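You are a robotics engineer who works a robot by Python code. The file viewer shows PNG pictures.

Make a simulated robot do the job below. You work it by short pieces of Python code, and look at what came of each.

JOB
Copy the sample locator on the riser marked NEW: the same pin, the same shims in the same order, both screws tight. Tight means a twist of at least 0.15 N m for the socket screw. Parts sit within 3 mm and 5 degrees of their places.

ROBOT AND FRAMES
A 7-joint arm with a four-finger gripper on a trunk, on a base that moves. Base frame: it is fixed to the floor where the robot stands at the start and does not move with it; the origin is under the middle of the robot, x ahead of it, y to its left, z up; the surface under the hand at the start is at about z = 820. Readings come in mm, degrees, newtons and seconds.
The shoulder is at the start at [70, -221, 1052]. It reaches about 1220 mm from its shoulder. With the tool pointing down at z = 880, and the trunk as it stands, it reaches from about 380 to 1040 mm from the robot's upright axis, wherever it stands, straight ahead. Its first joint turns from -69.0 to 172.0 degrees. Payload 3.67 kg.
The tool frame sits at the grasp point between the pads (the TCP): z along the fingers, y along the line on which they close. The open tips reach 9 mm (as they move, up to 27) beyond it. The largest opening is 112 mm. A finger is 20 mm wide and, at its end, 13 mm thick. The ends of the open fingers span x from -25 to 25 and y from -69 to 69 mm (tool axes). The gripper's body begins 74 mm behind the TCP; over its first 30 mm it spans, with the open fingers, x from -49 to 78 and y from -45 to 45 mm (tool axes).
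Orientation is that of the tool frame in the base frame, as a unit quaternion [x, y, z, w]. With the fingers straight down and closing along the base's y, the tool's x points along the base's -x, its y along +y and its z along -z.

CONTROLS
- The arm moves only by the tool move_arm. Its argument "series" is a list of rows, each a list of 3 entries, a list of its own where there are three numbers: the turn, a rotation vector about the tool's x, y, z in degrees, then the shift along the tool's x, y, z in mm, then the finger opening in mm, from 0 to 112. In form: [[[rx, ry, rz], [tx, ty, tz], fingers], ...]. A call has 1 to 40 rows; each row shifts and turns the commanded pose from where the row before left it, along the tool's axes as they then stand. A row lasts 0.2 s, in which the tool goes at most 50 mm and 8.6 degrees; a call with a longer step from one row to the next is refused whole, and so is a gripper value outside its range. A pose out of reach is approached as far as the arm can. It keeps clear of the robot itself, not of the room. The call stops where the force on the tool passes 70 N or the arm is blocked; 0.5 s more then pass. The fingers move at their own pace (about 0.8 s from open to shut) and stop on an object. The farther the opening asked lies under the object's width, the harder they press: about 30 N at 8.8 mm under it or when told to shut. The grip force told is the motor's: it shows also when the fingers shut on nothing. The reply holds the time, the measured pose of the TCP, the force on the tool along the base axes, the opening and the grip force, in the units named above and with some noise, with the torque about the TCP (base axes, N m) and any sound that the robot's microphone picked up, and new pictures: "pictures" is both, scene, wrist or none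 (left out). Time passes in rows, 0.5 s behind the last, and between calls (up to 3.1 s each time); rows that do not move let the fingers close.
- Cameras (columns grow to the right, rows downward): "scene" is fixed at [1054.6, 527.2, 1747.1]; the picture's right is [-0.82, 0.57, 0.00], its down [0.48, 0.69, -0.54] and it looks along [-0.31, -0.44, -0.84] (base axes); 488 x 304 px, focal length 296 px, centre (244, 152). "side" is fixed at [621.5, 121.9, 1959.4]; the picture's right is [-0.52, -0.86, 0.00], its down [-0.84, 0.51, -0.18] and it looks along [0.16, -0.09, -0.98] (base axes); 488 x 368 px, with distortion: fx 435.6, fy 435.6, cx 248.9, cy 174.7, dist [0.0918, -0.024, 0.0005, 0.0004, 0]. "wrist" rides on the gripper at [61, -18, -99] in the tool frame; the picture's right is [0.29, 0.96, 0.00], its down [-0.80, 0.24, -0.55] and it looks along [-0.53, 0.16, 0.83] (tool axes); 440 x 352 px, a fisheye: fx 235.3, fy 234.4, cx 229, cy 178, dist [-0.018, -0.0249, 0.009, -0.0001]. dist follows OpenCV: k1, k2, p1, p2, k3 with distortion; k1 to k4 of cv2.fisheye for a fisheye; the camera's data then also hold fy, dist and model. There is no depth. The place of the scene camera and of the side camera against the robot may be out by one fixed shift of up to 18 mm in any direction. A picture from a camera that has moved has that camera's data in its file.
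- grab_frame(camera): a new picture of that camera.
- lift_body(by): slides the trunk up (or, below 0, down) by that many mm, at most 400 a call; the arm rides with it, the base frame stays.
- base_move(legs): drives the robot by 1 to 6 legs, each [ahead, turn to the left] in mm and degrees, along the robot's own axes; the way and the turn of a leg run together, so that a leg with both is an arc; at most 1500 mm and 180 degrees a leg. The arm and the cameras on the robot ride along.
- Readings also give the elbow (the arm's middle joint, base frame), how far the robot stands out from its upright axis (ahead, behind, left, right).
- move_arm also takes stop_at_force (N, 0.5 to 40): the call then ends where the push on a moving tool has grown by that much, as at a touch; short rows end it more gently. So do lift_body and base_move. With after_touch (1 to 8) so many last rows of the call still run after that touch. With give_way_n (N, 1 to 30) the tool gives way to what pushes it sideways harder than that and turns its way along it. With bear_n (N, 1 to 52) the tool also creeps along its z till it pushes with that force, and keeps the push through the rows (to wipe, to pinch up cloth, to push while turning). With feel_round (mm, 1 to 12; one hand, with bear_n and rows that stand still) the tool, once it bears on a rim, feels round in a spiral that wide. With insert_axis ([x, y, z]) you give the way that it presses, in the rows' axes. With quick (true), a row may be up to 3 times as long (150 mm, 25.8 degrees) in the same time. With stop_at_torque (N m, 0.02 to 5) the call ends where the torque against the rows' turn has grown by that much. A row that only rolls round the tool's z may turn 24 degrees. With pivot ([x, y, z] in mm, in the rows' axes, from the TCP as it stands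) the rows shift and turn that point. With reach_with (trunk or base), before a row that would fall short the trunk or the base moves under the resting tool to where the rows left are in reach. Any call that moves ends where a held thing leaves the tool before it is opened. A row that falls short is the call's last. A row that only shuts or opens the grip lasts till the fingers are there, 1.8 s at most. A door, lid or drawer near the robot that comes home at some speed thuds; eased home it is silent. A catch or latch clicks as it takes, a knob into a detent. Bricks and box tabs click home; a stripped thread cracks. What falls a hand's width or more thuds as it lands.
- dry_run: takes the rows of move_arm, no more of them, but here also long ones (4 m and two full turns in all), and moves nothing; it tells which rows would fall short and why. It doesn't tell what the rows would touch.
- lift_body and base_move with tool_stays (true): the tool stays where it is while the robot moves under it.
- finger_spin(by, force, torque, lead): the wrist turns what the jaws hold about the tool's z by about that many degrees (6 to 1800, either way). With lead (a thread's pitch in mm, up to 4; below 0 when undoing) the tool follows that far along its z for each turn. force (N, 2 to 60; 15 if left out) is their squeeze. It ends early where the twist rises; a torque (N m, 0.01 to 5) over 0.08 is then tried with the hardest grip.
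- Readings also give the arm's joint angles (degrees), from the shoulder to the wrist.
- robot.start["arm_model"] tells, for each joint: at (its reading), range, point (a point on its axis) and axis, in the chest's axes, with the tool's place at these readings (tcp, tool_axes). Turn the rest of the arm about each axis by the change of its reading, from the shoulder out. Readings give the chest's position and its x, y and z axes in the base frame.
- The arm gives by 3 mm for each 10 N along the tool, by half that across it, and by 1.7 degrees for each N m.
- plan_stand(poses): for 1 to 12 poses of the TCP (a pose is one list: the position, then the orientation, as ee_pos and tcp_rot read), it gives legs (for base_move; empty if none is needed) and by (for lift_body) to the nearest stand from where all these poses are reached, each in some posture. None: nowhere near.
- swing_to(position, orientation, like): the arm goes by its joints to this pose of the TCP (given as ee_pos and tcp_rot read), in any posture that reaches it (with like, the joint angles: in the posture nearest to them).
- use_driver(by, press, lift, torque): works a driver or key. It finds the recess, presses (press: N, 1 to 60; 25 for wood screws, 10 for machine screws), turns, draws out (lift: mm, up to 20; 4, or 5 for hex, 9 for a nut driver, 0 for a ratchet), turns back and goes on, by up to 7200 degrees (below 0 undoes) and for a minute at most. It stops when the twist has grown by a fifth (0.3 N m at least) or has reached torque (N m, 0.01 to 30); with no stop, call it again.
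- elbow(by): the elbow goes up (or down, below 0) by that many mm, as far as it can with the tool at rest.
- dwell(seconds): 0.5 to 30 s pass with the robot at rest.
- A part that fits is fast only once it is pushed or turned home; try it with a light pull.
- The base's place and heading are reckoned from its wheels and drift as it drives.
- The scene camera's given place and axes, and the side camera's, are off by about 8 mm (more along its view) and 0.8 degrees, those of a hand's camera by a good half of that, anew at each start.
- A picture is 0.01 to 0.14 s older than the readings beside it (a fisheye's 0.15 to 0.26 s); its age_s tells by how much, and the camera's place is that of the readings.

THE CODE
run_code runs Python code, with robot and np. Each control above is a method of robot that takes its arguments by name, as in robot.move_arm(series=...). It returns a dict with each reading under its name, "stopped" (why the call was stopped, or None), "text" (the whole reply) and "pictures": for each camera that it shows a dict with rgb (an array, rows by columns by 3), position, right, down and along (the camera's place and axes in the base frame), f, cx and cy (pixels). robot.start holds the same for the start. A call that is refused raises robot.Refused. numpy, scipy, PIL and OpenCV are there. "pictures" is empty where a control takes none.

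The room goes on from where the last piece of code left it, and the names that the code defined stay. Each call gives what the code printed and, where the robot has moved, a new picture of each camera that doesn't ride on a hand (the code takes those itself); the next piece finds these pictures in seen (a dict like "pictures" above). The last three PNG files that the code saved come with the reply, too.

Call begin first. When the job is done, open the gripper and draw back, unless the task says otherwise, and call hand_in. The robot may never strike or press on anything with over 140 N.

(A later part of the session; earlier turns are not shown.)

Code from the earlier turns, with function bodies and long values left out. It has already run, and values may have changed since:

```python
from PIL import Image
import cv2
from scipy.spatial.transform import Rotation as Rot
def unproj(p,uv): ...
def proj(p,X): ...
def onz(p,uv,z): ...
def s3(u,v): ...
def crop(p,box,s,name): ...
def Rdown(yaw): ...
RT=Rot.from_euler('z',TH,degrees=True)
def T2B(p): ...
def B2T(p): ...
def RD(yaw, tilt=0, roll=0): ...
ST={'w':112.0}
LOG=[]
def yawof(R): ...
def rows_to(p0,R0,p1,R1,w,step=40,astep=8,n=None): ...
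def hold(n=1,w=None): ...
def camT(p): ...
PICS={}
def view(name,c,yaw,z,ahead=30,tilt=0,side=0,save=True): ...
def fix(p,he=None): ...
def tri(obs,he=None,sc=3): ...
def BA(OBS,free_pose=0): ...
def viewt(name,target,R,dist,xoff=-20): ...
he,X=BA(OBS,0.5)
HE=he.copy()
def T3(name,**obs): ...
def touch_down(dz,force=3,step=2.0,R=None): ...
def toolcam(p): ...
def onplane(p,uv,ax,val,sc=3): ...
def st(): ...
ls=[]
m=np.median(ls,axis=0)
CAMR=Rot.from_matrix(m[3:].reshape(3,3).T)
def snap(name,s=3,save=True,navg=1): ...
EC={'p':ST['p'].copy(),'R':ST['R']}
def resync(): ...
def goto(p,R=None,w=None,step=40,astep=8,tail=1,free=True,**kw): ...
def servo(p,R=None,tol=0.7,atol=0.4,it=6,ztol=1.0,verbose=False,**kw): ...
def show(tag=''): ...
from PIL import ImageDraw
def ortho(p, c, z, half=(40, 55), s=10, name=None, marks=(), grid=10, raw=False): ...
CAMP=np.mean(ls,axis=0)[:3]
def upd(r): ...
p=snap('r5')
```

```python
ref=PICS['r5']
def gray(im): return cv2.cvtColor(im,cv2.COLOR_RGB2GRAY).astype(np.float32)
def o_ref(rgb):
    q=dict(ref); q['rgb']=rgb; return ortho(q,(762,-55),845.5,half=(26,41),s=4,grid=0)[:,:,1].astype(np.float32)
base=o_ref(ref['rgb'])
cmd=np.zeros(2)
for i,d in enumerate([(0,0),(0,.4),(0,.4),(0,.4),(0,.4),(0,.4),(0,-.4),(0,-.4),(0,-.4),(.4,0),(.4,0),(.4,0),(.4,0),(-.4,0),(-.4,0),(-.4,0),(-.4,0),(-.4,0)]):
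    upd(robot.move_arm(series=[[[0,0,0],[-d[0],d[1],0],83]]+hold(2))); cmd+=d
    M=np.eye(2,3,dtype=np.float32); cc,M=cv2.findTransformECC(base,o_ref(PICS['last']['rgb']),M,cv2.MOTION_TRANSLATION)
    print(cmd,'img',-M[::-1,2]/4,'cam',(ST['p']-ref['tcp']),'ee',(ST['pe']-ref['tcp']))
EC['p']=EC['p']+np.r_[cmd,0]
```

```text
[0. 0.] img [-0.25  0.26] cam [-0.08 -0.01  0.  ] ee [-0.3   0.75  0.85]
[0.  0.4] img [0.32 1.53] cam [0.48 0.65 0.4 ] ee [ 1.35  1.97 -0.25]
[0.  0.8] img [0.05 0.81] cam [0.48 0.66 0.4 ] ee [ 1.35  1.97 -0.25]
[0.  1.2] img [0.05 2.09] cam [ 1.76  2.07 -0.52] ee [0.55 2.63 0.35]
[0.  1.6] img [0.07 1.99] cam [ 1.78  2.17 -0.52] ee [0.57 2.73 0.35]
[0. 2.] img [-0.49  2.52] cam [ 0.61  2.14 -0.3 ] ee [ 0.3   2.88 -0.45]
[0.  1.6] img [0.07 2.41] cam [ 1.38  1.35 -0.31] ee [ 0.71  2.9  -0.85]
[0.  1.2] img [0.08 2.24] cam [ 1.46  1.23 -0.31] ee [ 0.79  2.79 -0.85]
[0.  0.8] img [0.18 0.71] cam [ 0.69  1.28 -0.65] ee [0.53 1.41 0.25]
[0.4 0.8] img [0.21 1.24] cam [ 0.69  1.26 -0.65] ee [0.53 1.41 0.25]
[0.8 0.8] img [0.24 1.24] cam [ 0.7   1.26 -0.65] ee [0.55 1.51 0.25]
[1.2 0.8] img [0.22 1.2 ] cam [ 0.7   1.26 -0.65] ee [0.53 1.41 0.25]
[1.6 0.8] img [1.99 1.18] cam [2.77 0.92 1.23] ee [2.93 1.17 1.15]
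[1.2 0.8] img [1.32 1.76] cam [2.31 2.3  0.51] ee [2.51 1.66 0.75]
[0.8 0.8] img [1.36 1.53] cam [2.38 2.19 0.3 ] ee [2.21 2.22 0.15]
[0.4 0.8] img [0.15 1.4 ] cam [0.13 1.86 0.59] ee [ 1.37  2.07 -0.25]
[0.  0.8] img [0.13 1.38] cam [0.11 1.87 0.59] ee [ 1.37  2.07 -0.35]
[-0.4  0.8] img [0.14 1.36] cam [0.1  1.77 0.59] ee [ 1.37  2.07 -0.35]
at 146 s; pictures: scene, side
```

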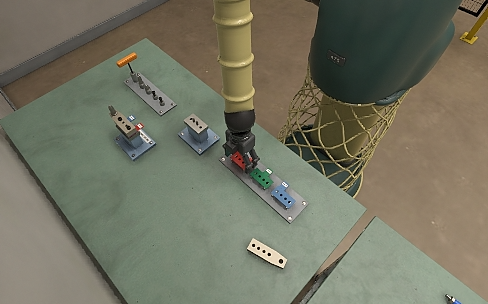

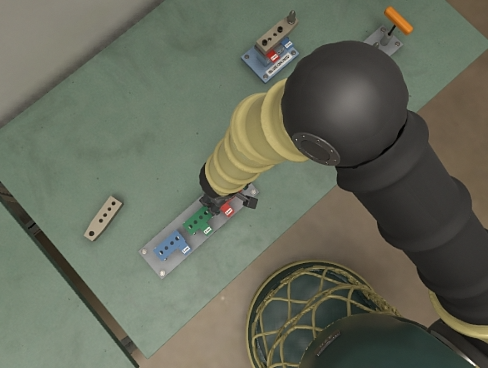

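```python
def upd(r):
    ST['r']=r; ST['pe']=B2T(r['ee_pos']); ST['f']=B2T(r['ft_force']); ST['tq']=B2T(r['ft_torque'])
    q=snap('last',save=False); ST['p']=(q['tcp']+ST['pe'])/2; Re=RT.inv()*Rot.from_quat(r['tcp_rot']); ST['R']=q['R']*Rot.from_rotvec(0.5*(q['R'].inv()*Re).as_rotvec())
    LOG.append({k:v for k,v in r.items() if k!='pictures'})
    return r
def grip(w,n=3):
    ST['w']=w; r=upd(robot.move_arm(series=hold(n))); return r
servo([766.7,-54.4,872],RD(0.2)); show()
goto([766.7,-54.4,862.5],step=3,stop_at_force=3); show()
snap('r6')
grip(72); show(); snap('r7')
```

```text
p [767.06 -54.4  872.74] yaw 0.5 z [-0.0, 0.0, -1.0] F [-0.15 -0.28 -0.9 ] T [-0.05 -0.    0.  ] w 82.9 gf 0.0 ['mean force: [0.0, -0.32, 0.14]']
 p [767.01 -54.71 863.92] yaw 0.4 z [0.0, 0.0, -1.0] F [1.07 0.31 0.4 ] T [-0.02  0.    0.01] w 82.9 gf 0.1 []
 p [766.83 -55.07 862.89] yaw -0.1 z [-0.002, 0.002, -1.0] F [ 0.28  0.97 -0.6 ] T [ 0.    0.   -0.03] w 76.4 gf 11.7 ['mean force: [-0.13, -0.04, 0.3]']
at 149 s; pictures: scene, side, r6.png, r7.png
```

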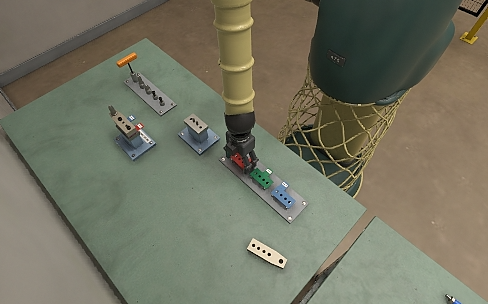

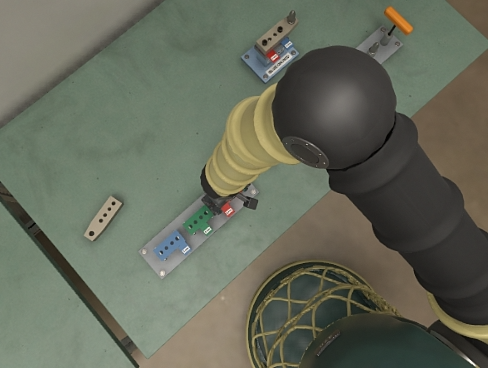

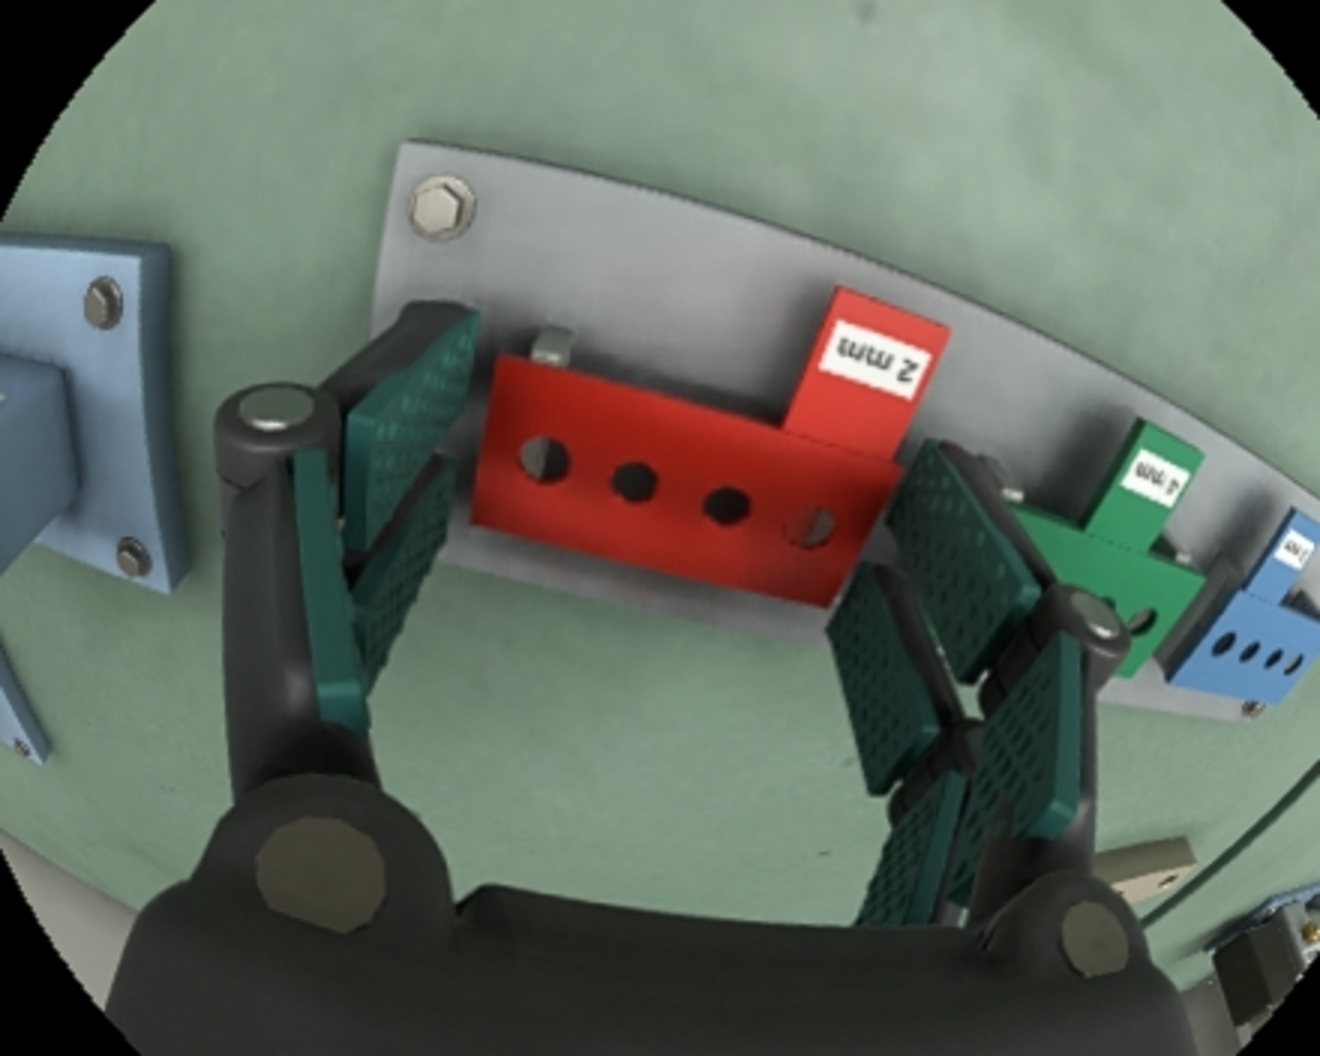

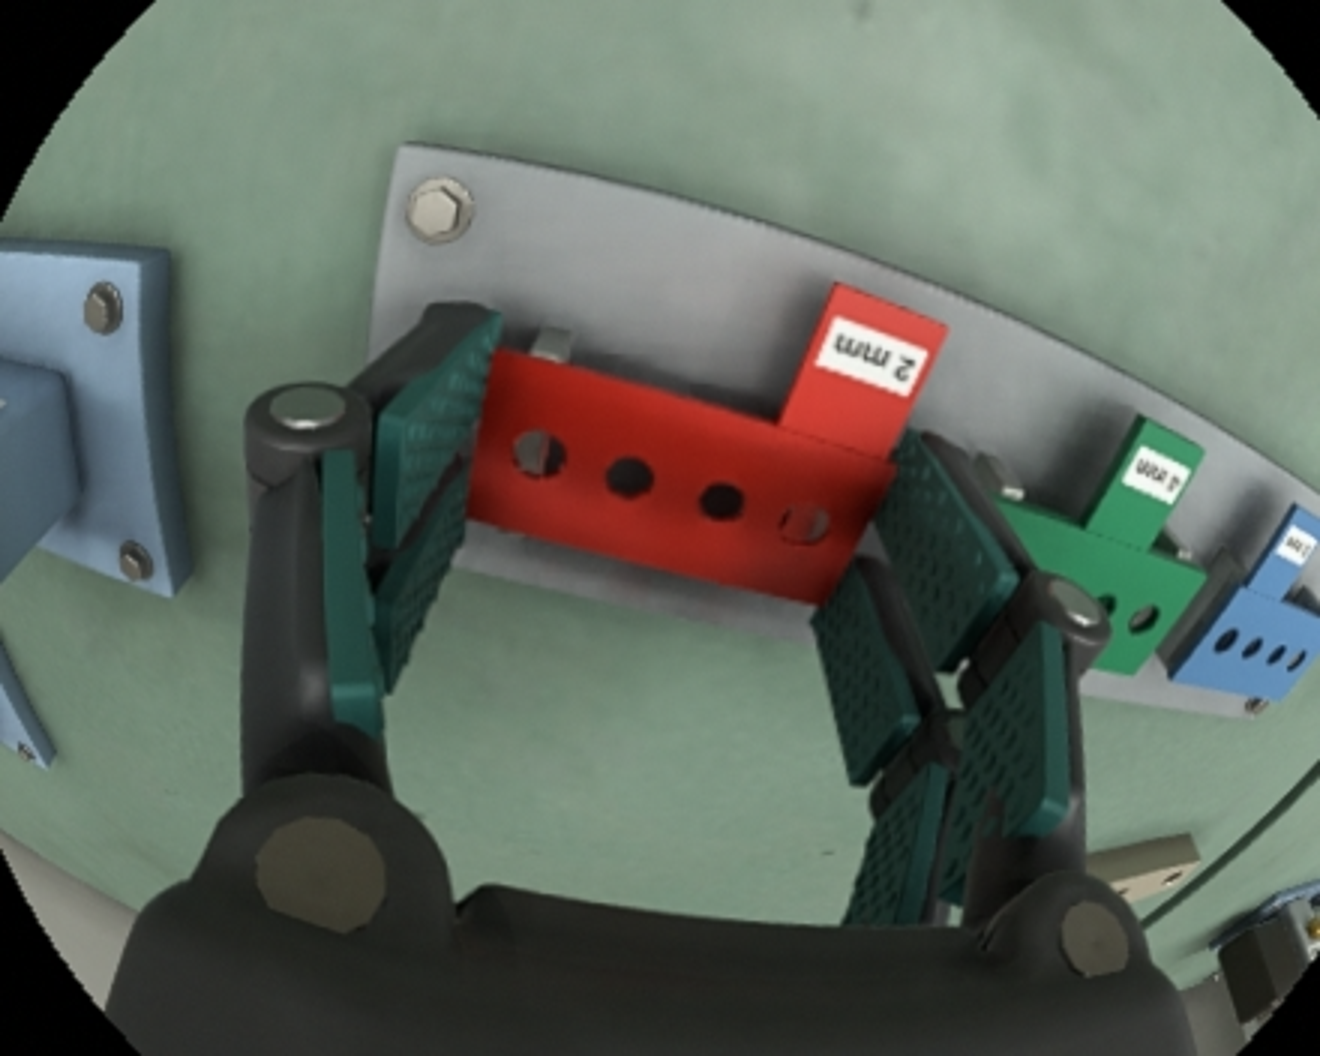

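```python
goto([766.7,-54.4,885],step=6,tail=2); show(); p=snap('r8')
TC=dict(PICS['r8'])
def toolcam(p):
    Rm=Rot.from_rotvec(HE[3:6],degrees=True)*CAMR; M=Rm.as_matrix()
    o=dict(p); o['position']=CAMP+HE[:3]; o['right'],o['down'],o['along']=M[:,0],M[:,1],M[:,2]; return o
c=toolcam(p)
ortho(c,(0,0),18,name='a.png',raw=True,marks=[(0,k,4.5) for k in (-26,-9,9,26)],half=(50,55));
```

```text
p [765.57 -54.44 885.26] yaw -0.1 z [-0.002, 0.003, -1.0] F [-0.5  0.6  0.6] T [-0.02  0.04 -0.01] w 76.4 gf 12.1 ['mean force: [-0.23, 0.13, -0.09]']
at 151 s; pictures: scene, side, r8.png, a.png
```

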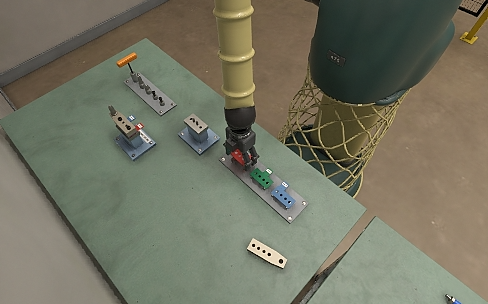

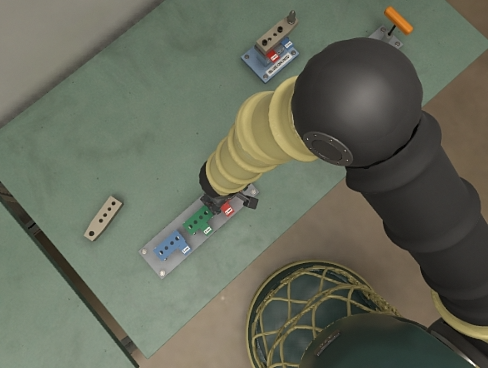

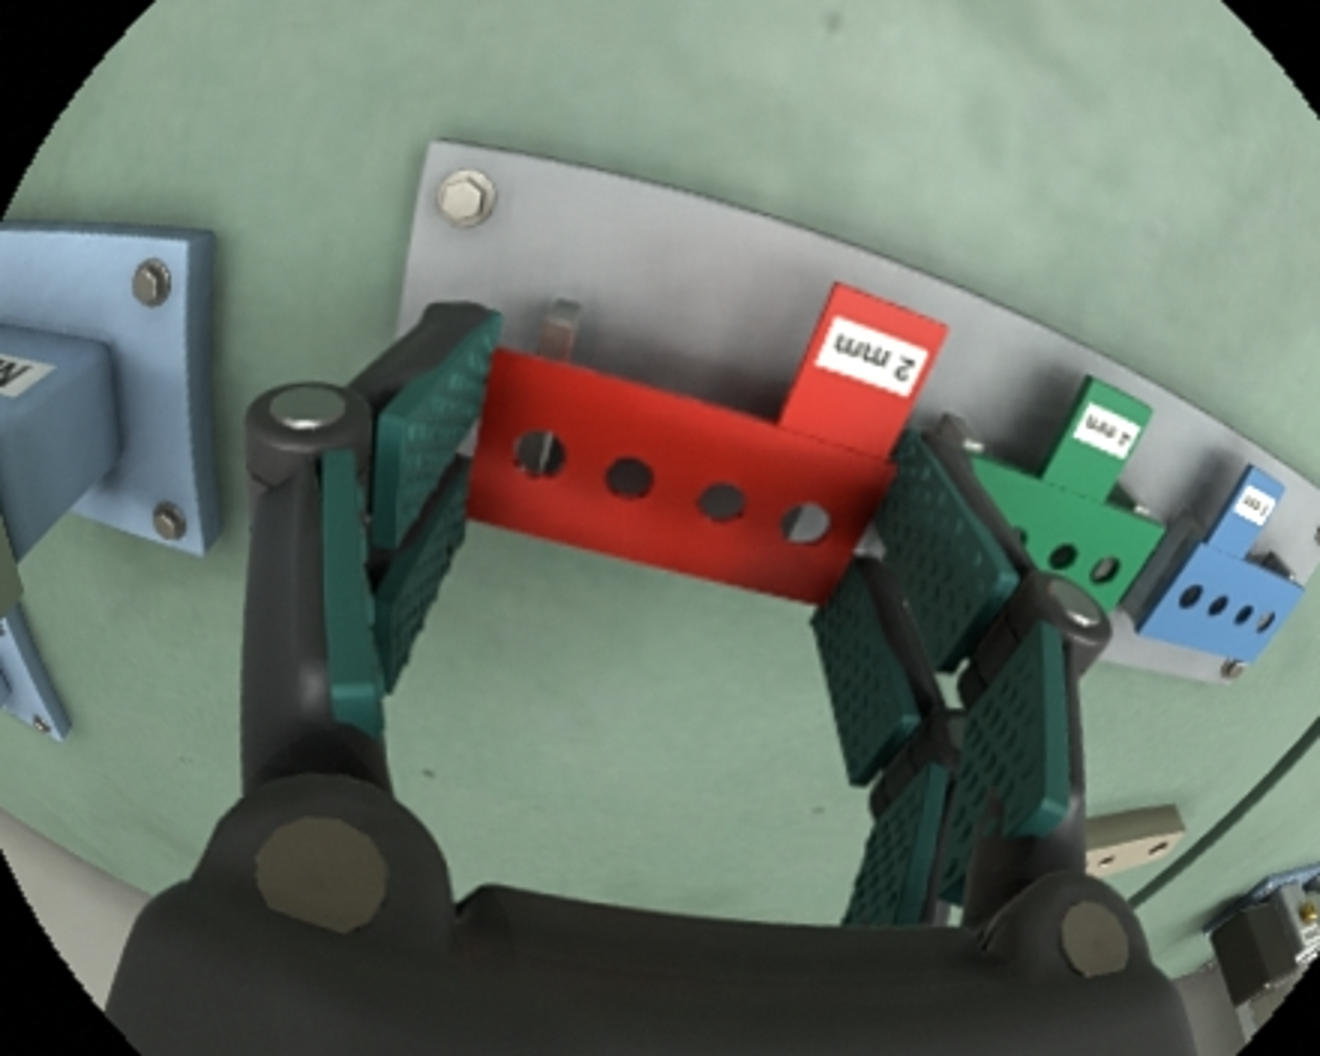

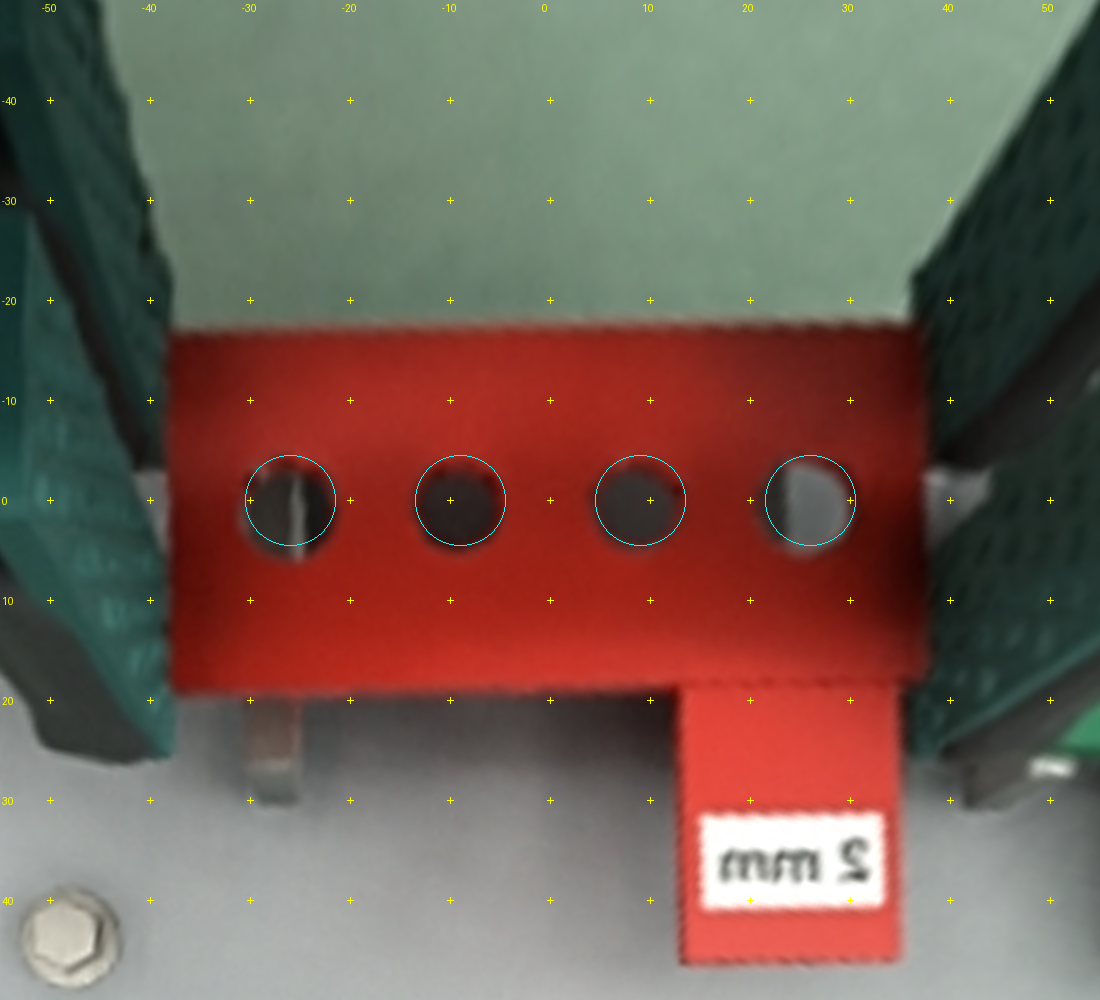

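```python
goto([766.7,-54.4,975],step=25)
goto([798.7,-246.9,975],RD(1.1),step=30)
goto([798.7,-246.9,956],step=8,stop_at_force=3); servo([798.7,-246.9,956]); show()
p=snap('r9')
def overlay(p,pts,name,box=(130,50,330,250),s=6,raw=False,lines=()):
    q=p if raw else fix(p)
    im=Image.fromarray(p['rgb']).crop(box); im=im.resize((im.width*s,im.height*s),Image.BICUBIC); d=ImageDraw.Draw(im)
    f=lambda X:(proj(q,X)+.5-np.array(box[:2]))*s
    for x,y in f(pts): d.line([x-5,y,x+5,y],fill='yellow'); d.line([x,y-5,x,y+5],fill='yellow')
    for L in lines: d.line([tuple(a) for a in f(L)],fill='cyan')
    im.save(name)
overlay(p,[X[k] for k in ('A','B','C','D','H1','H2','P1','P2','a','b','c','d')],'a.png')
```

```text
p [ 797.77 -246.26  956.14] yaw 1.0 z [-0.003, -0.003, -1.0] F [-0.06  0.21  0.1 ] T [-0.    0.03 -0.01] w 76.4 gf 11.5 ['mean force: [0.43, -0.35, 0.06]']
at 161 s; pictures: scene, side, r9.png, a.png
```

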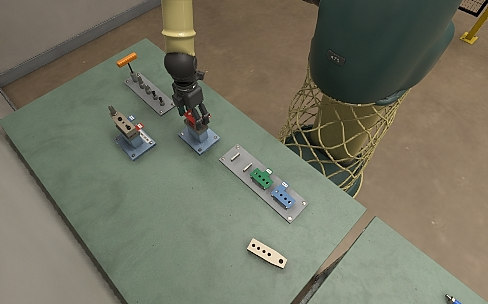

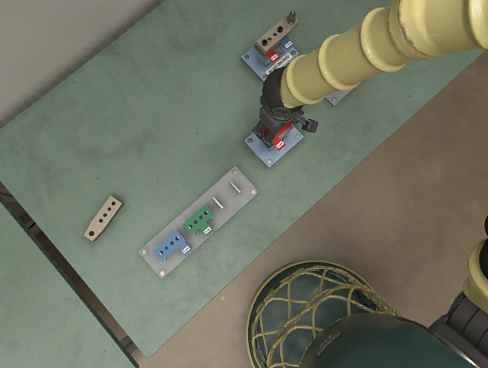

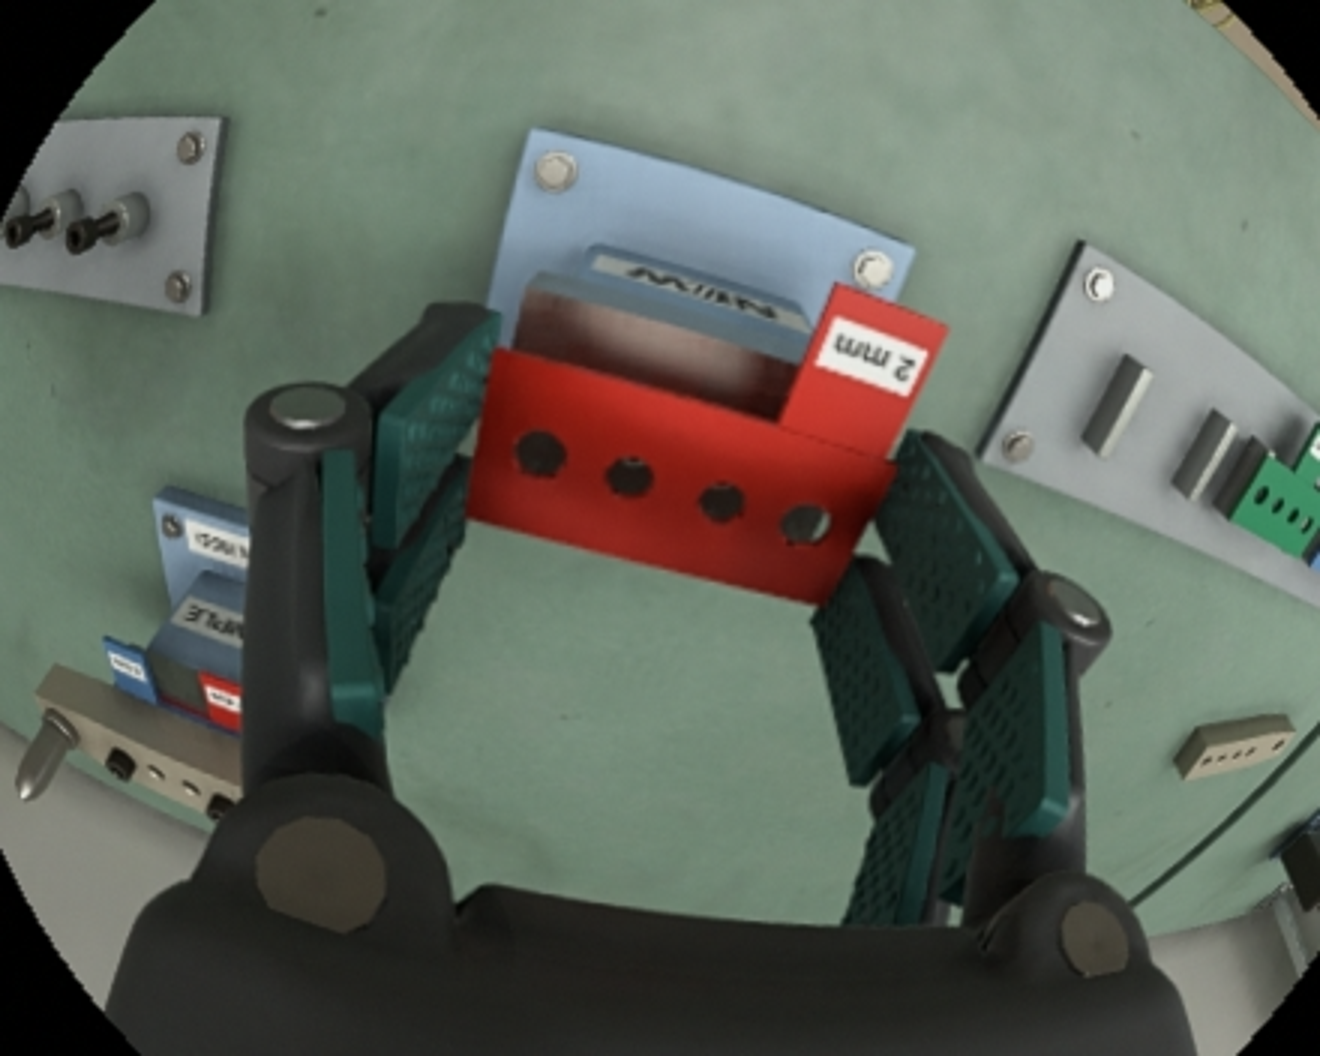

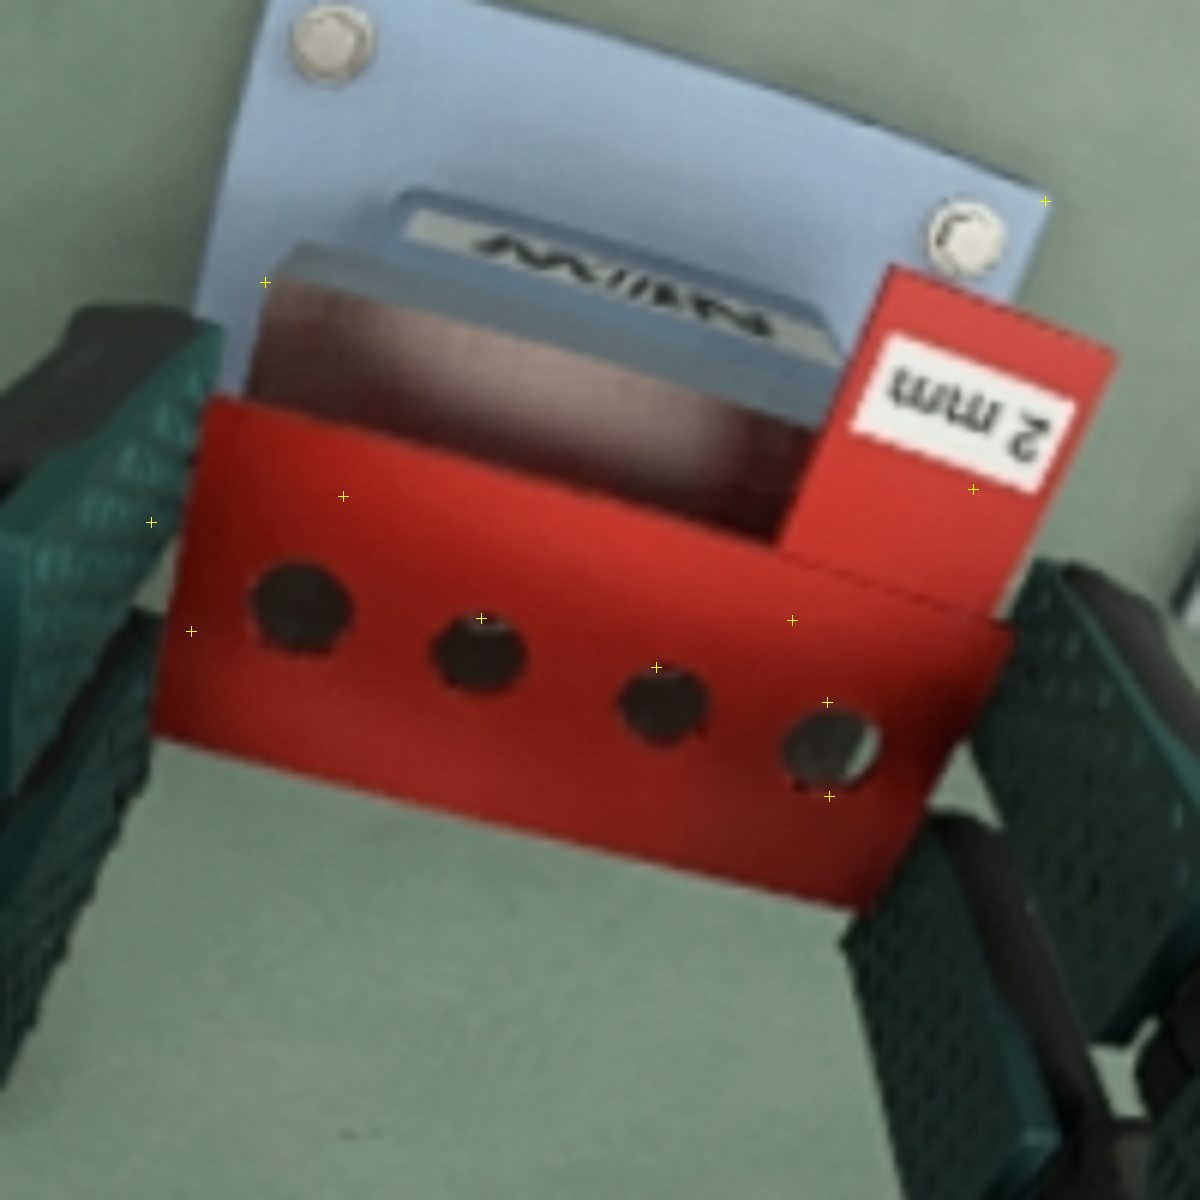

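```python
goto([798.7,-246.6,946.5],step=1.5,stop_at_force=2.5); show()
p=snap('r10'); overlay(p,[X[k] for k in ('A','B','P1','P2','a','b')],'a.png')
```

```text
p [ 798.57 -247.01  946.51] yaw 1.0 z [-0.002, -0.003, -1.0] F [ 0.87 -0.26 -0.6 ] T [-0.02 -0.02  0.01] w 76.4 gf 12.2 []
at 162 s; pictures: scene, side, r10.png, a.png
```

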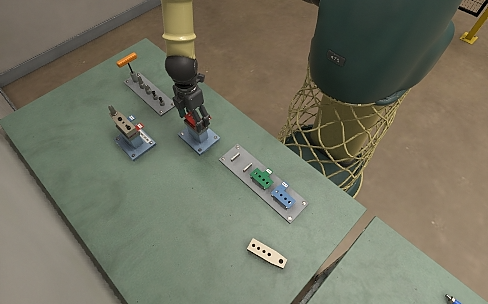

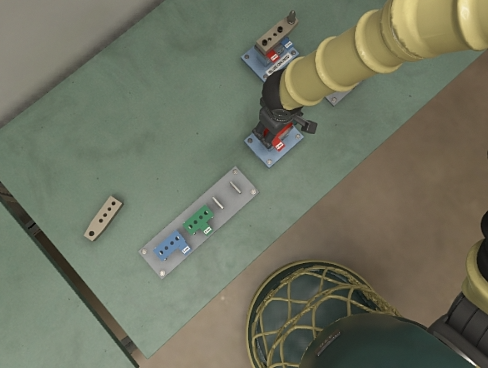

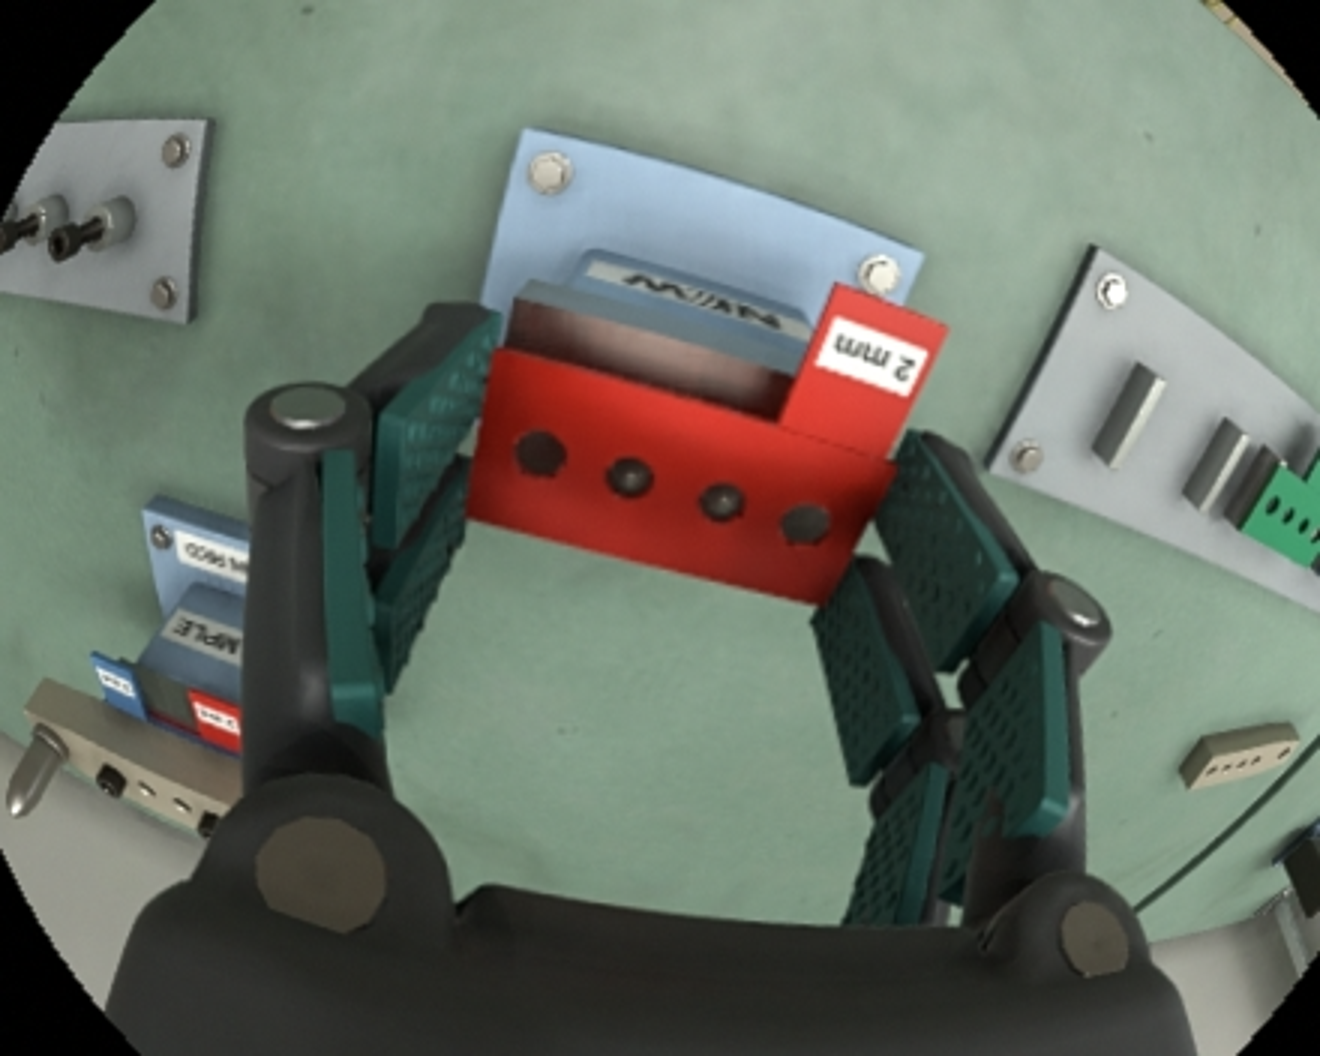

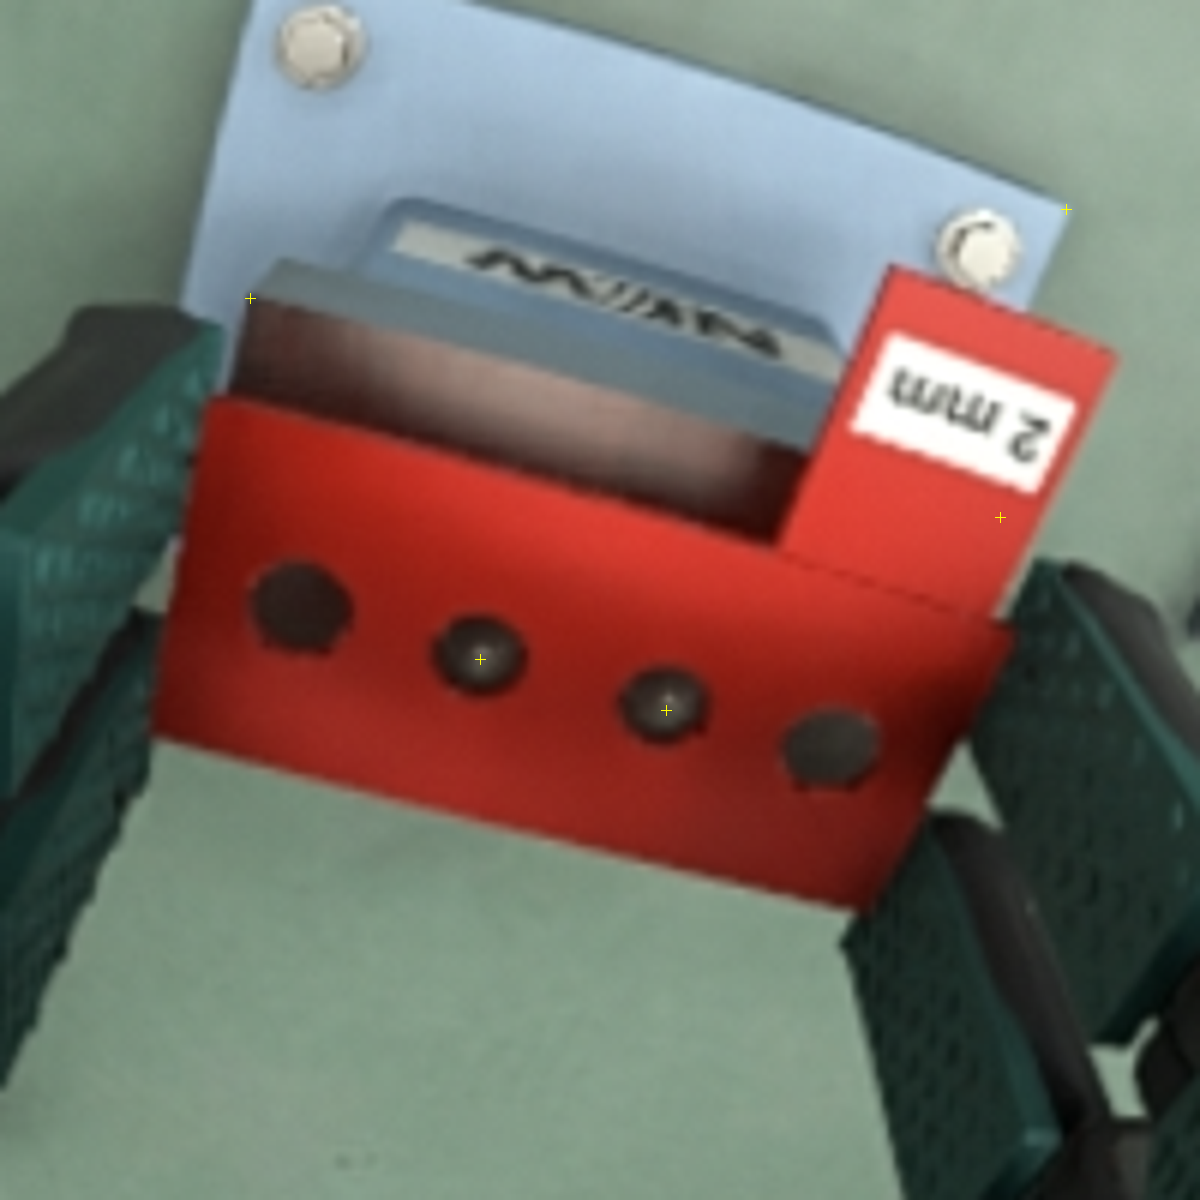

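```python
goto([798.7,-246.6,930],step=1.5,stop_at_force=4,free=False); show()
p=snap('r11')
```

```text
STOPPED stopped in row 12: the force on the tool changed by as much as was asked; the commanded pose now lies on the row's line, as far along as the tool got []
 p [ 798.9  -246.55  931.97] yaw 1.0 z [-0.002, -0.002, -1.0] F [0.55 1.32 0.7 ] T [0.08 0.01 0.05] w 76.4 gf 12.0 ["stopped in row 12: the force on the tool changed by as much as was asked; the commanded pose now lies on the row's line, as far along as the tool got"]
at 165 s; pictures: scene, side, r11.png
```

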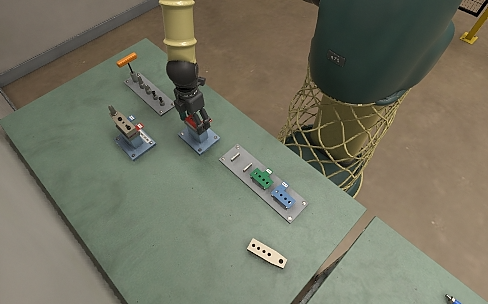

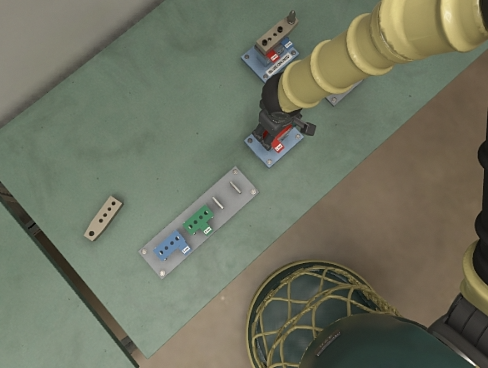

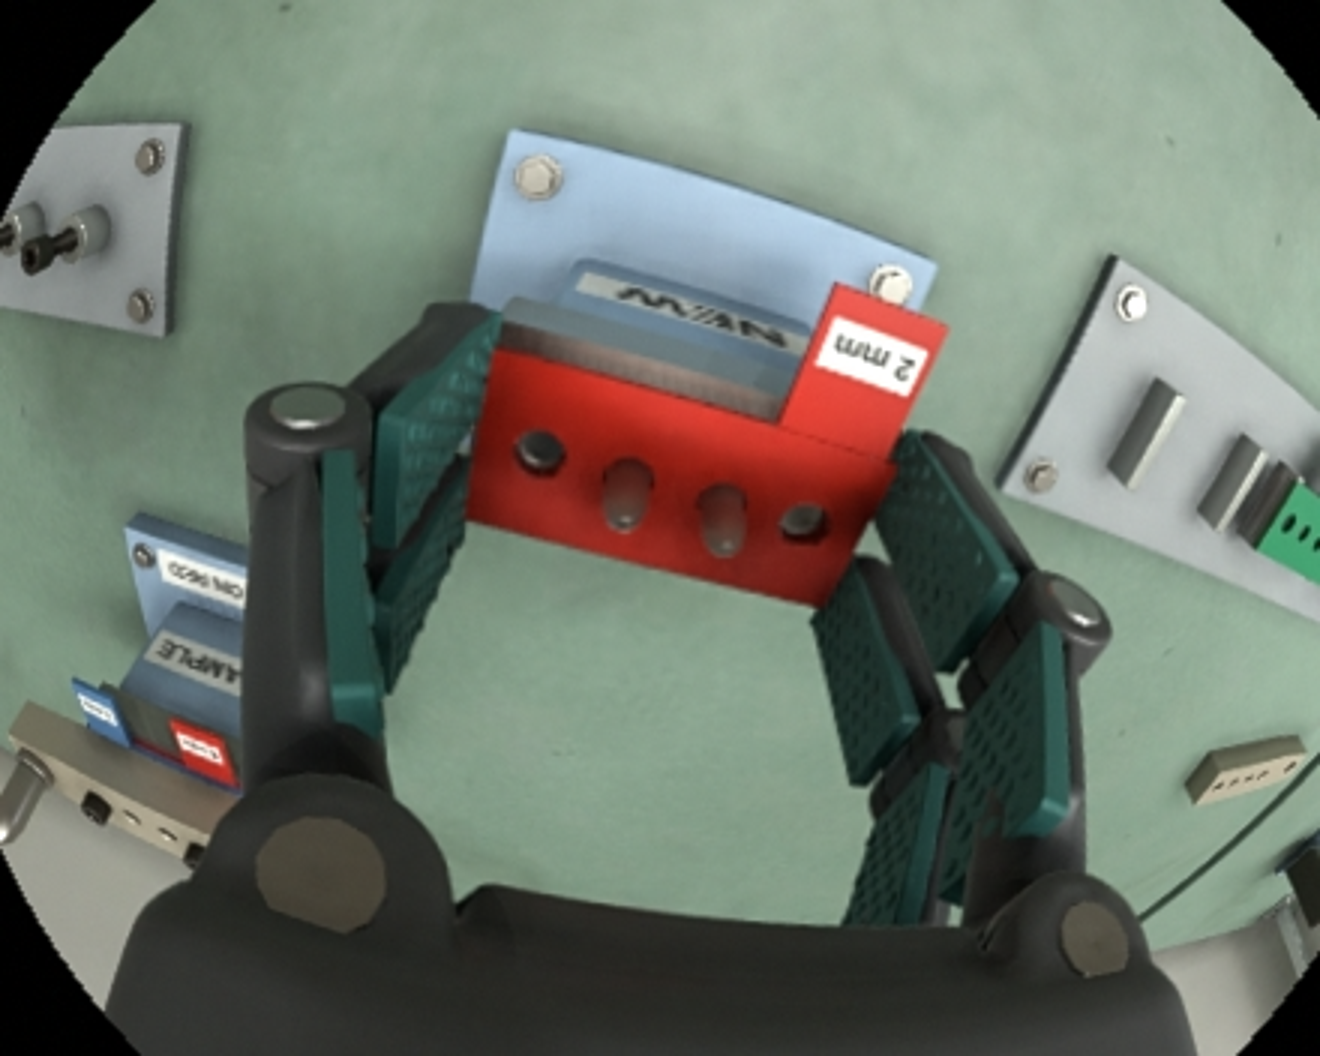

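```python
grip(86); show()
goto([798.7,-246.6,965],step=8,tail=2); snap('r12')
goto([790,-200,985],RD(0),step=30)
goto([766.6,137.2,975],RD(0),step=35,w=83)
goto([766.6,137.2,880],step=20); servo([766.6,137.2,878]); show()
p=snap('u1'); ortho(p,(766.6,137.2),846.3,name='a.png',marks=[(766.6,137.2+k,4.5) for k in (-26,-9,9,26)]); print(p['tcp'])
```

```text
p [ 799.05 -247.    931.62] yaw 1.1 z [-0.004, -0.001, -1.0] F [-0.23 -0.16 -0.5 ] T [ 0.02  0.03 -0.04] w 85.7 gf 0.1 ['mean force: [-0.01, 0.08, 0.21]']
 p [766.58 137.85 877.45] yaw 0.0 z [0.002, 0.0, -1.0] F [-0.55 -0.2   0.1 ] T [ 0.02 -0.02  0.  ] w 82.8 gf 0.1 ['mean force: [0.06, 0.29, 0.08]']
[766.74 137.56 877.61]
at 174 s; pictures: scene, side, r12.png, u1.png, a.png
```

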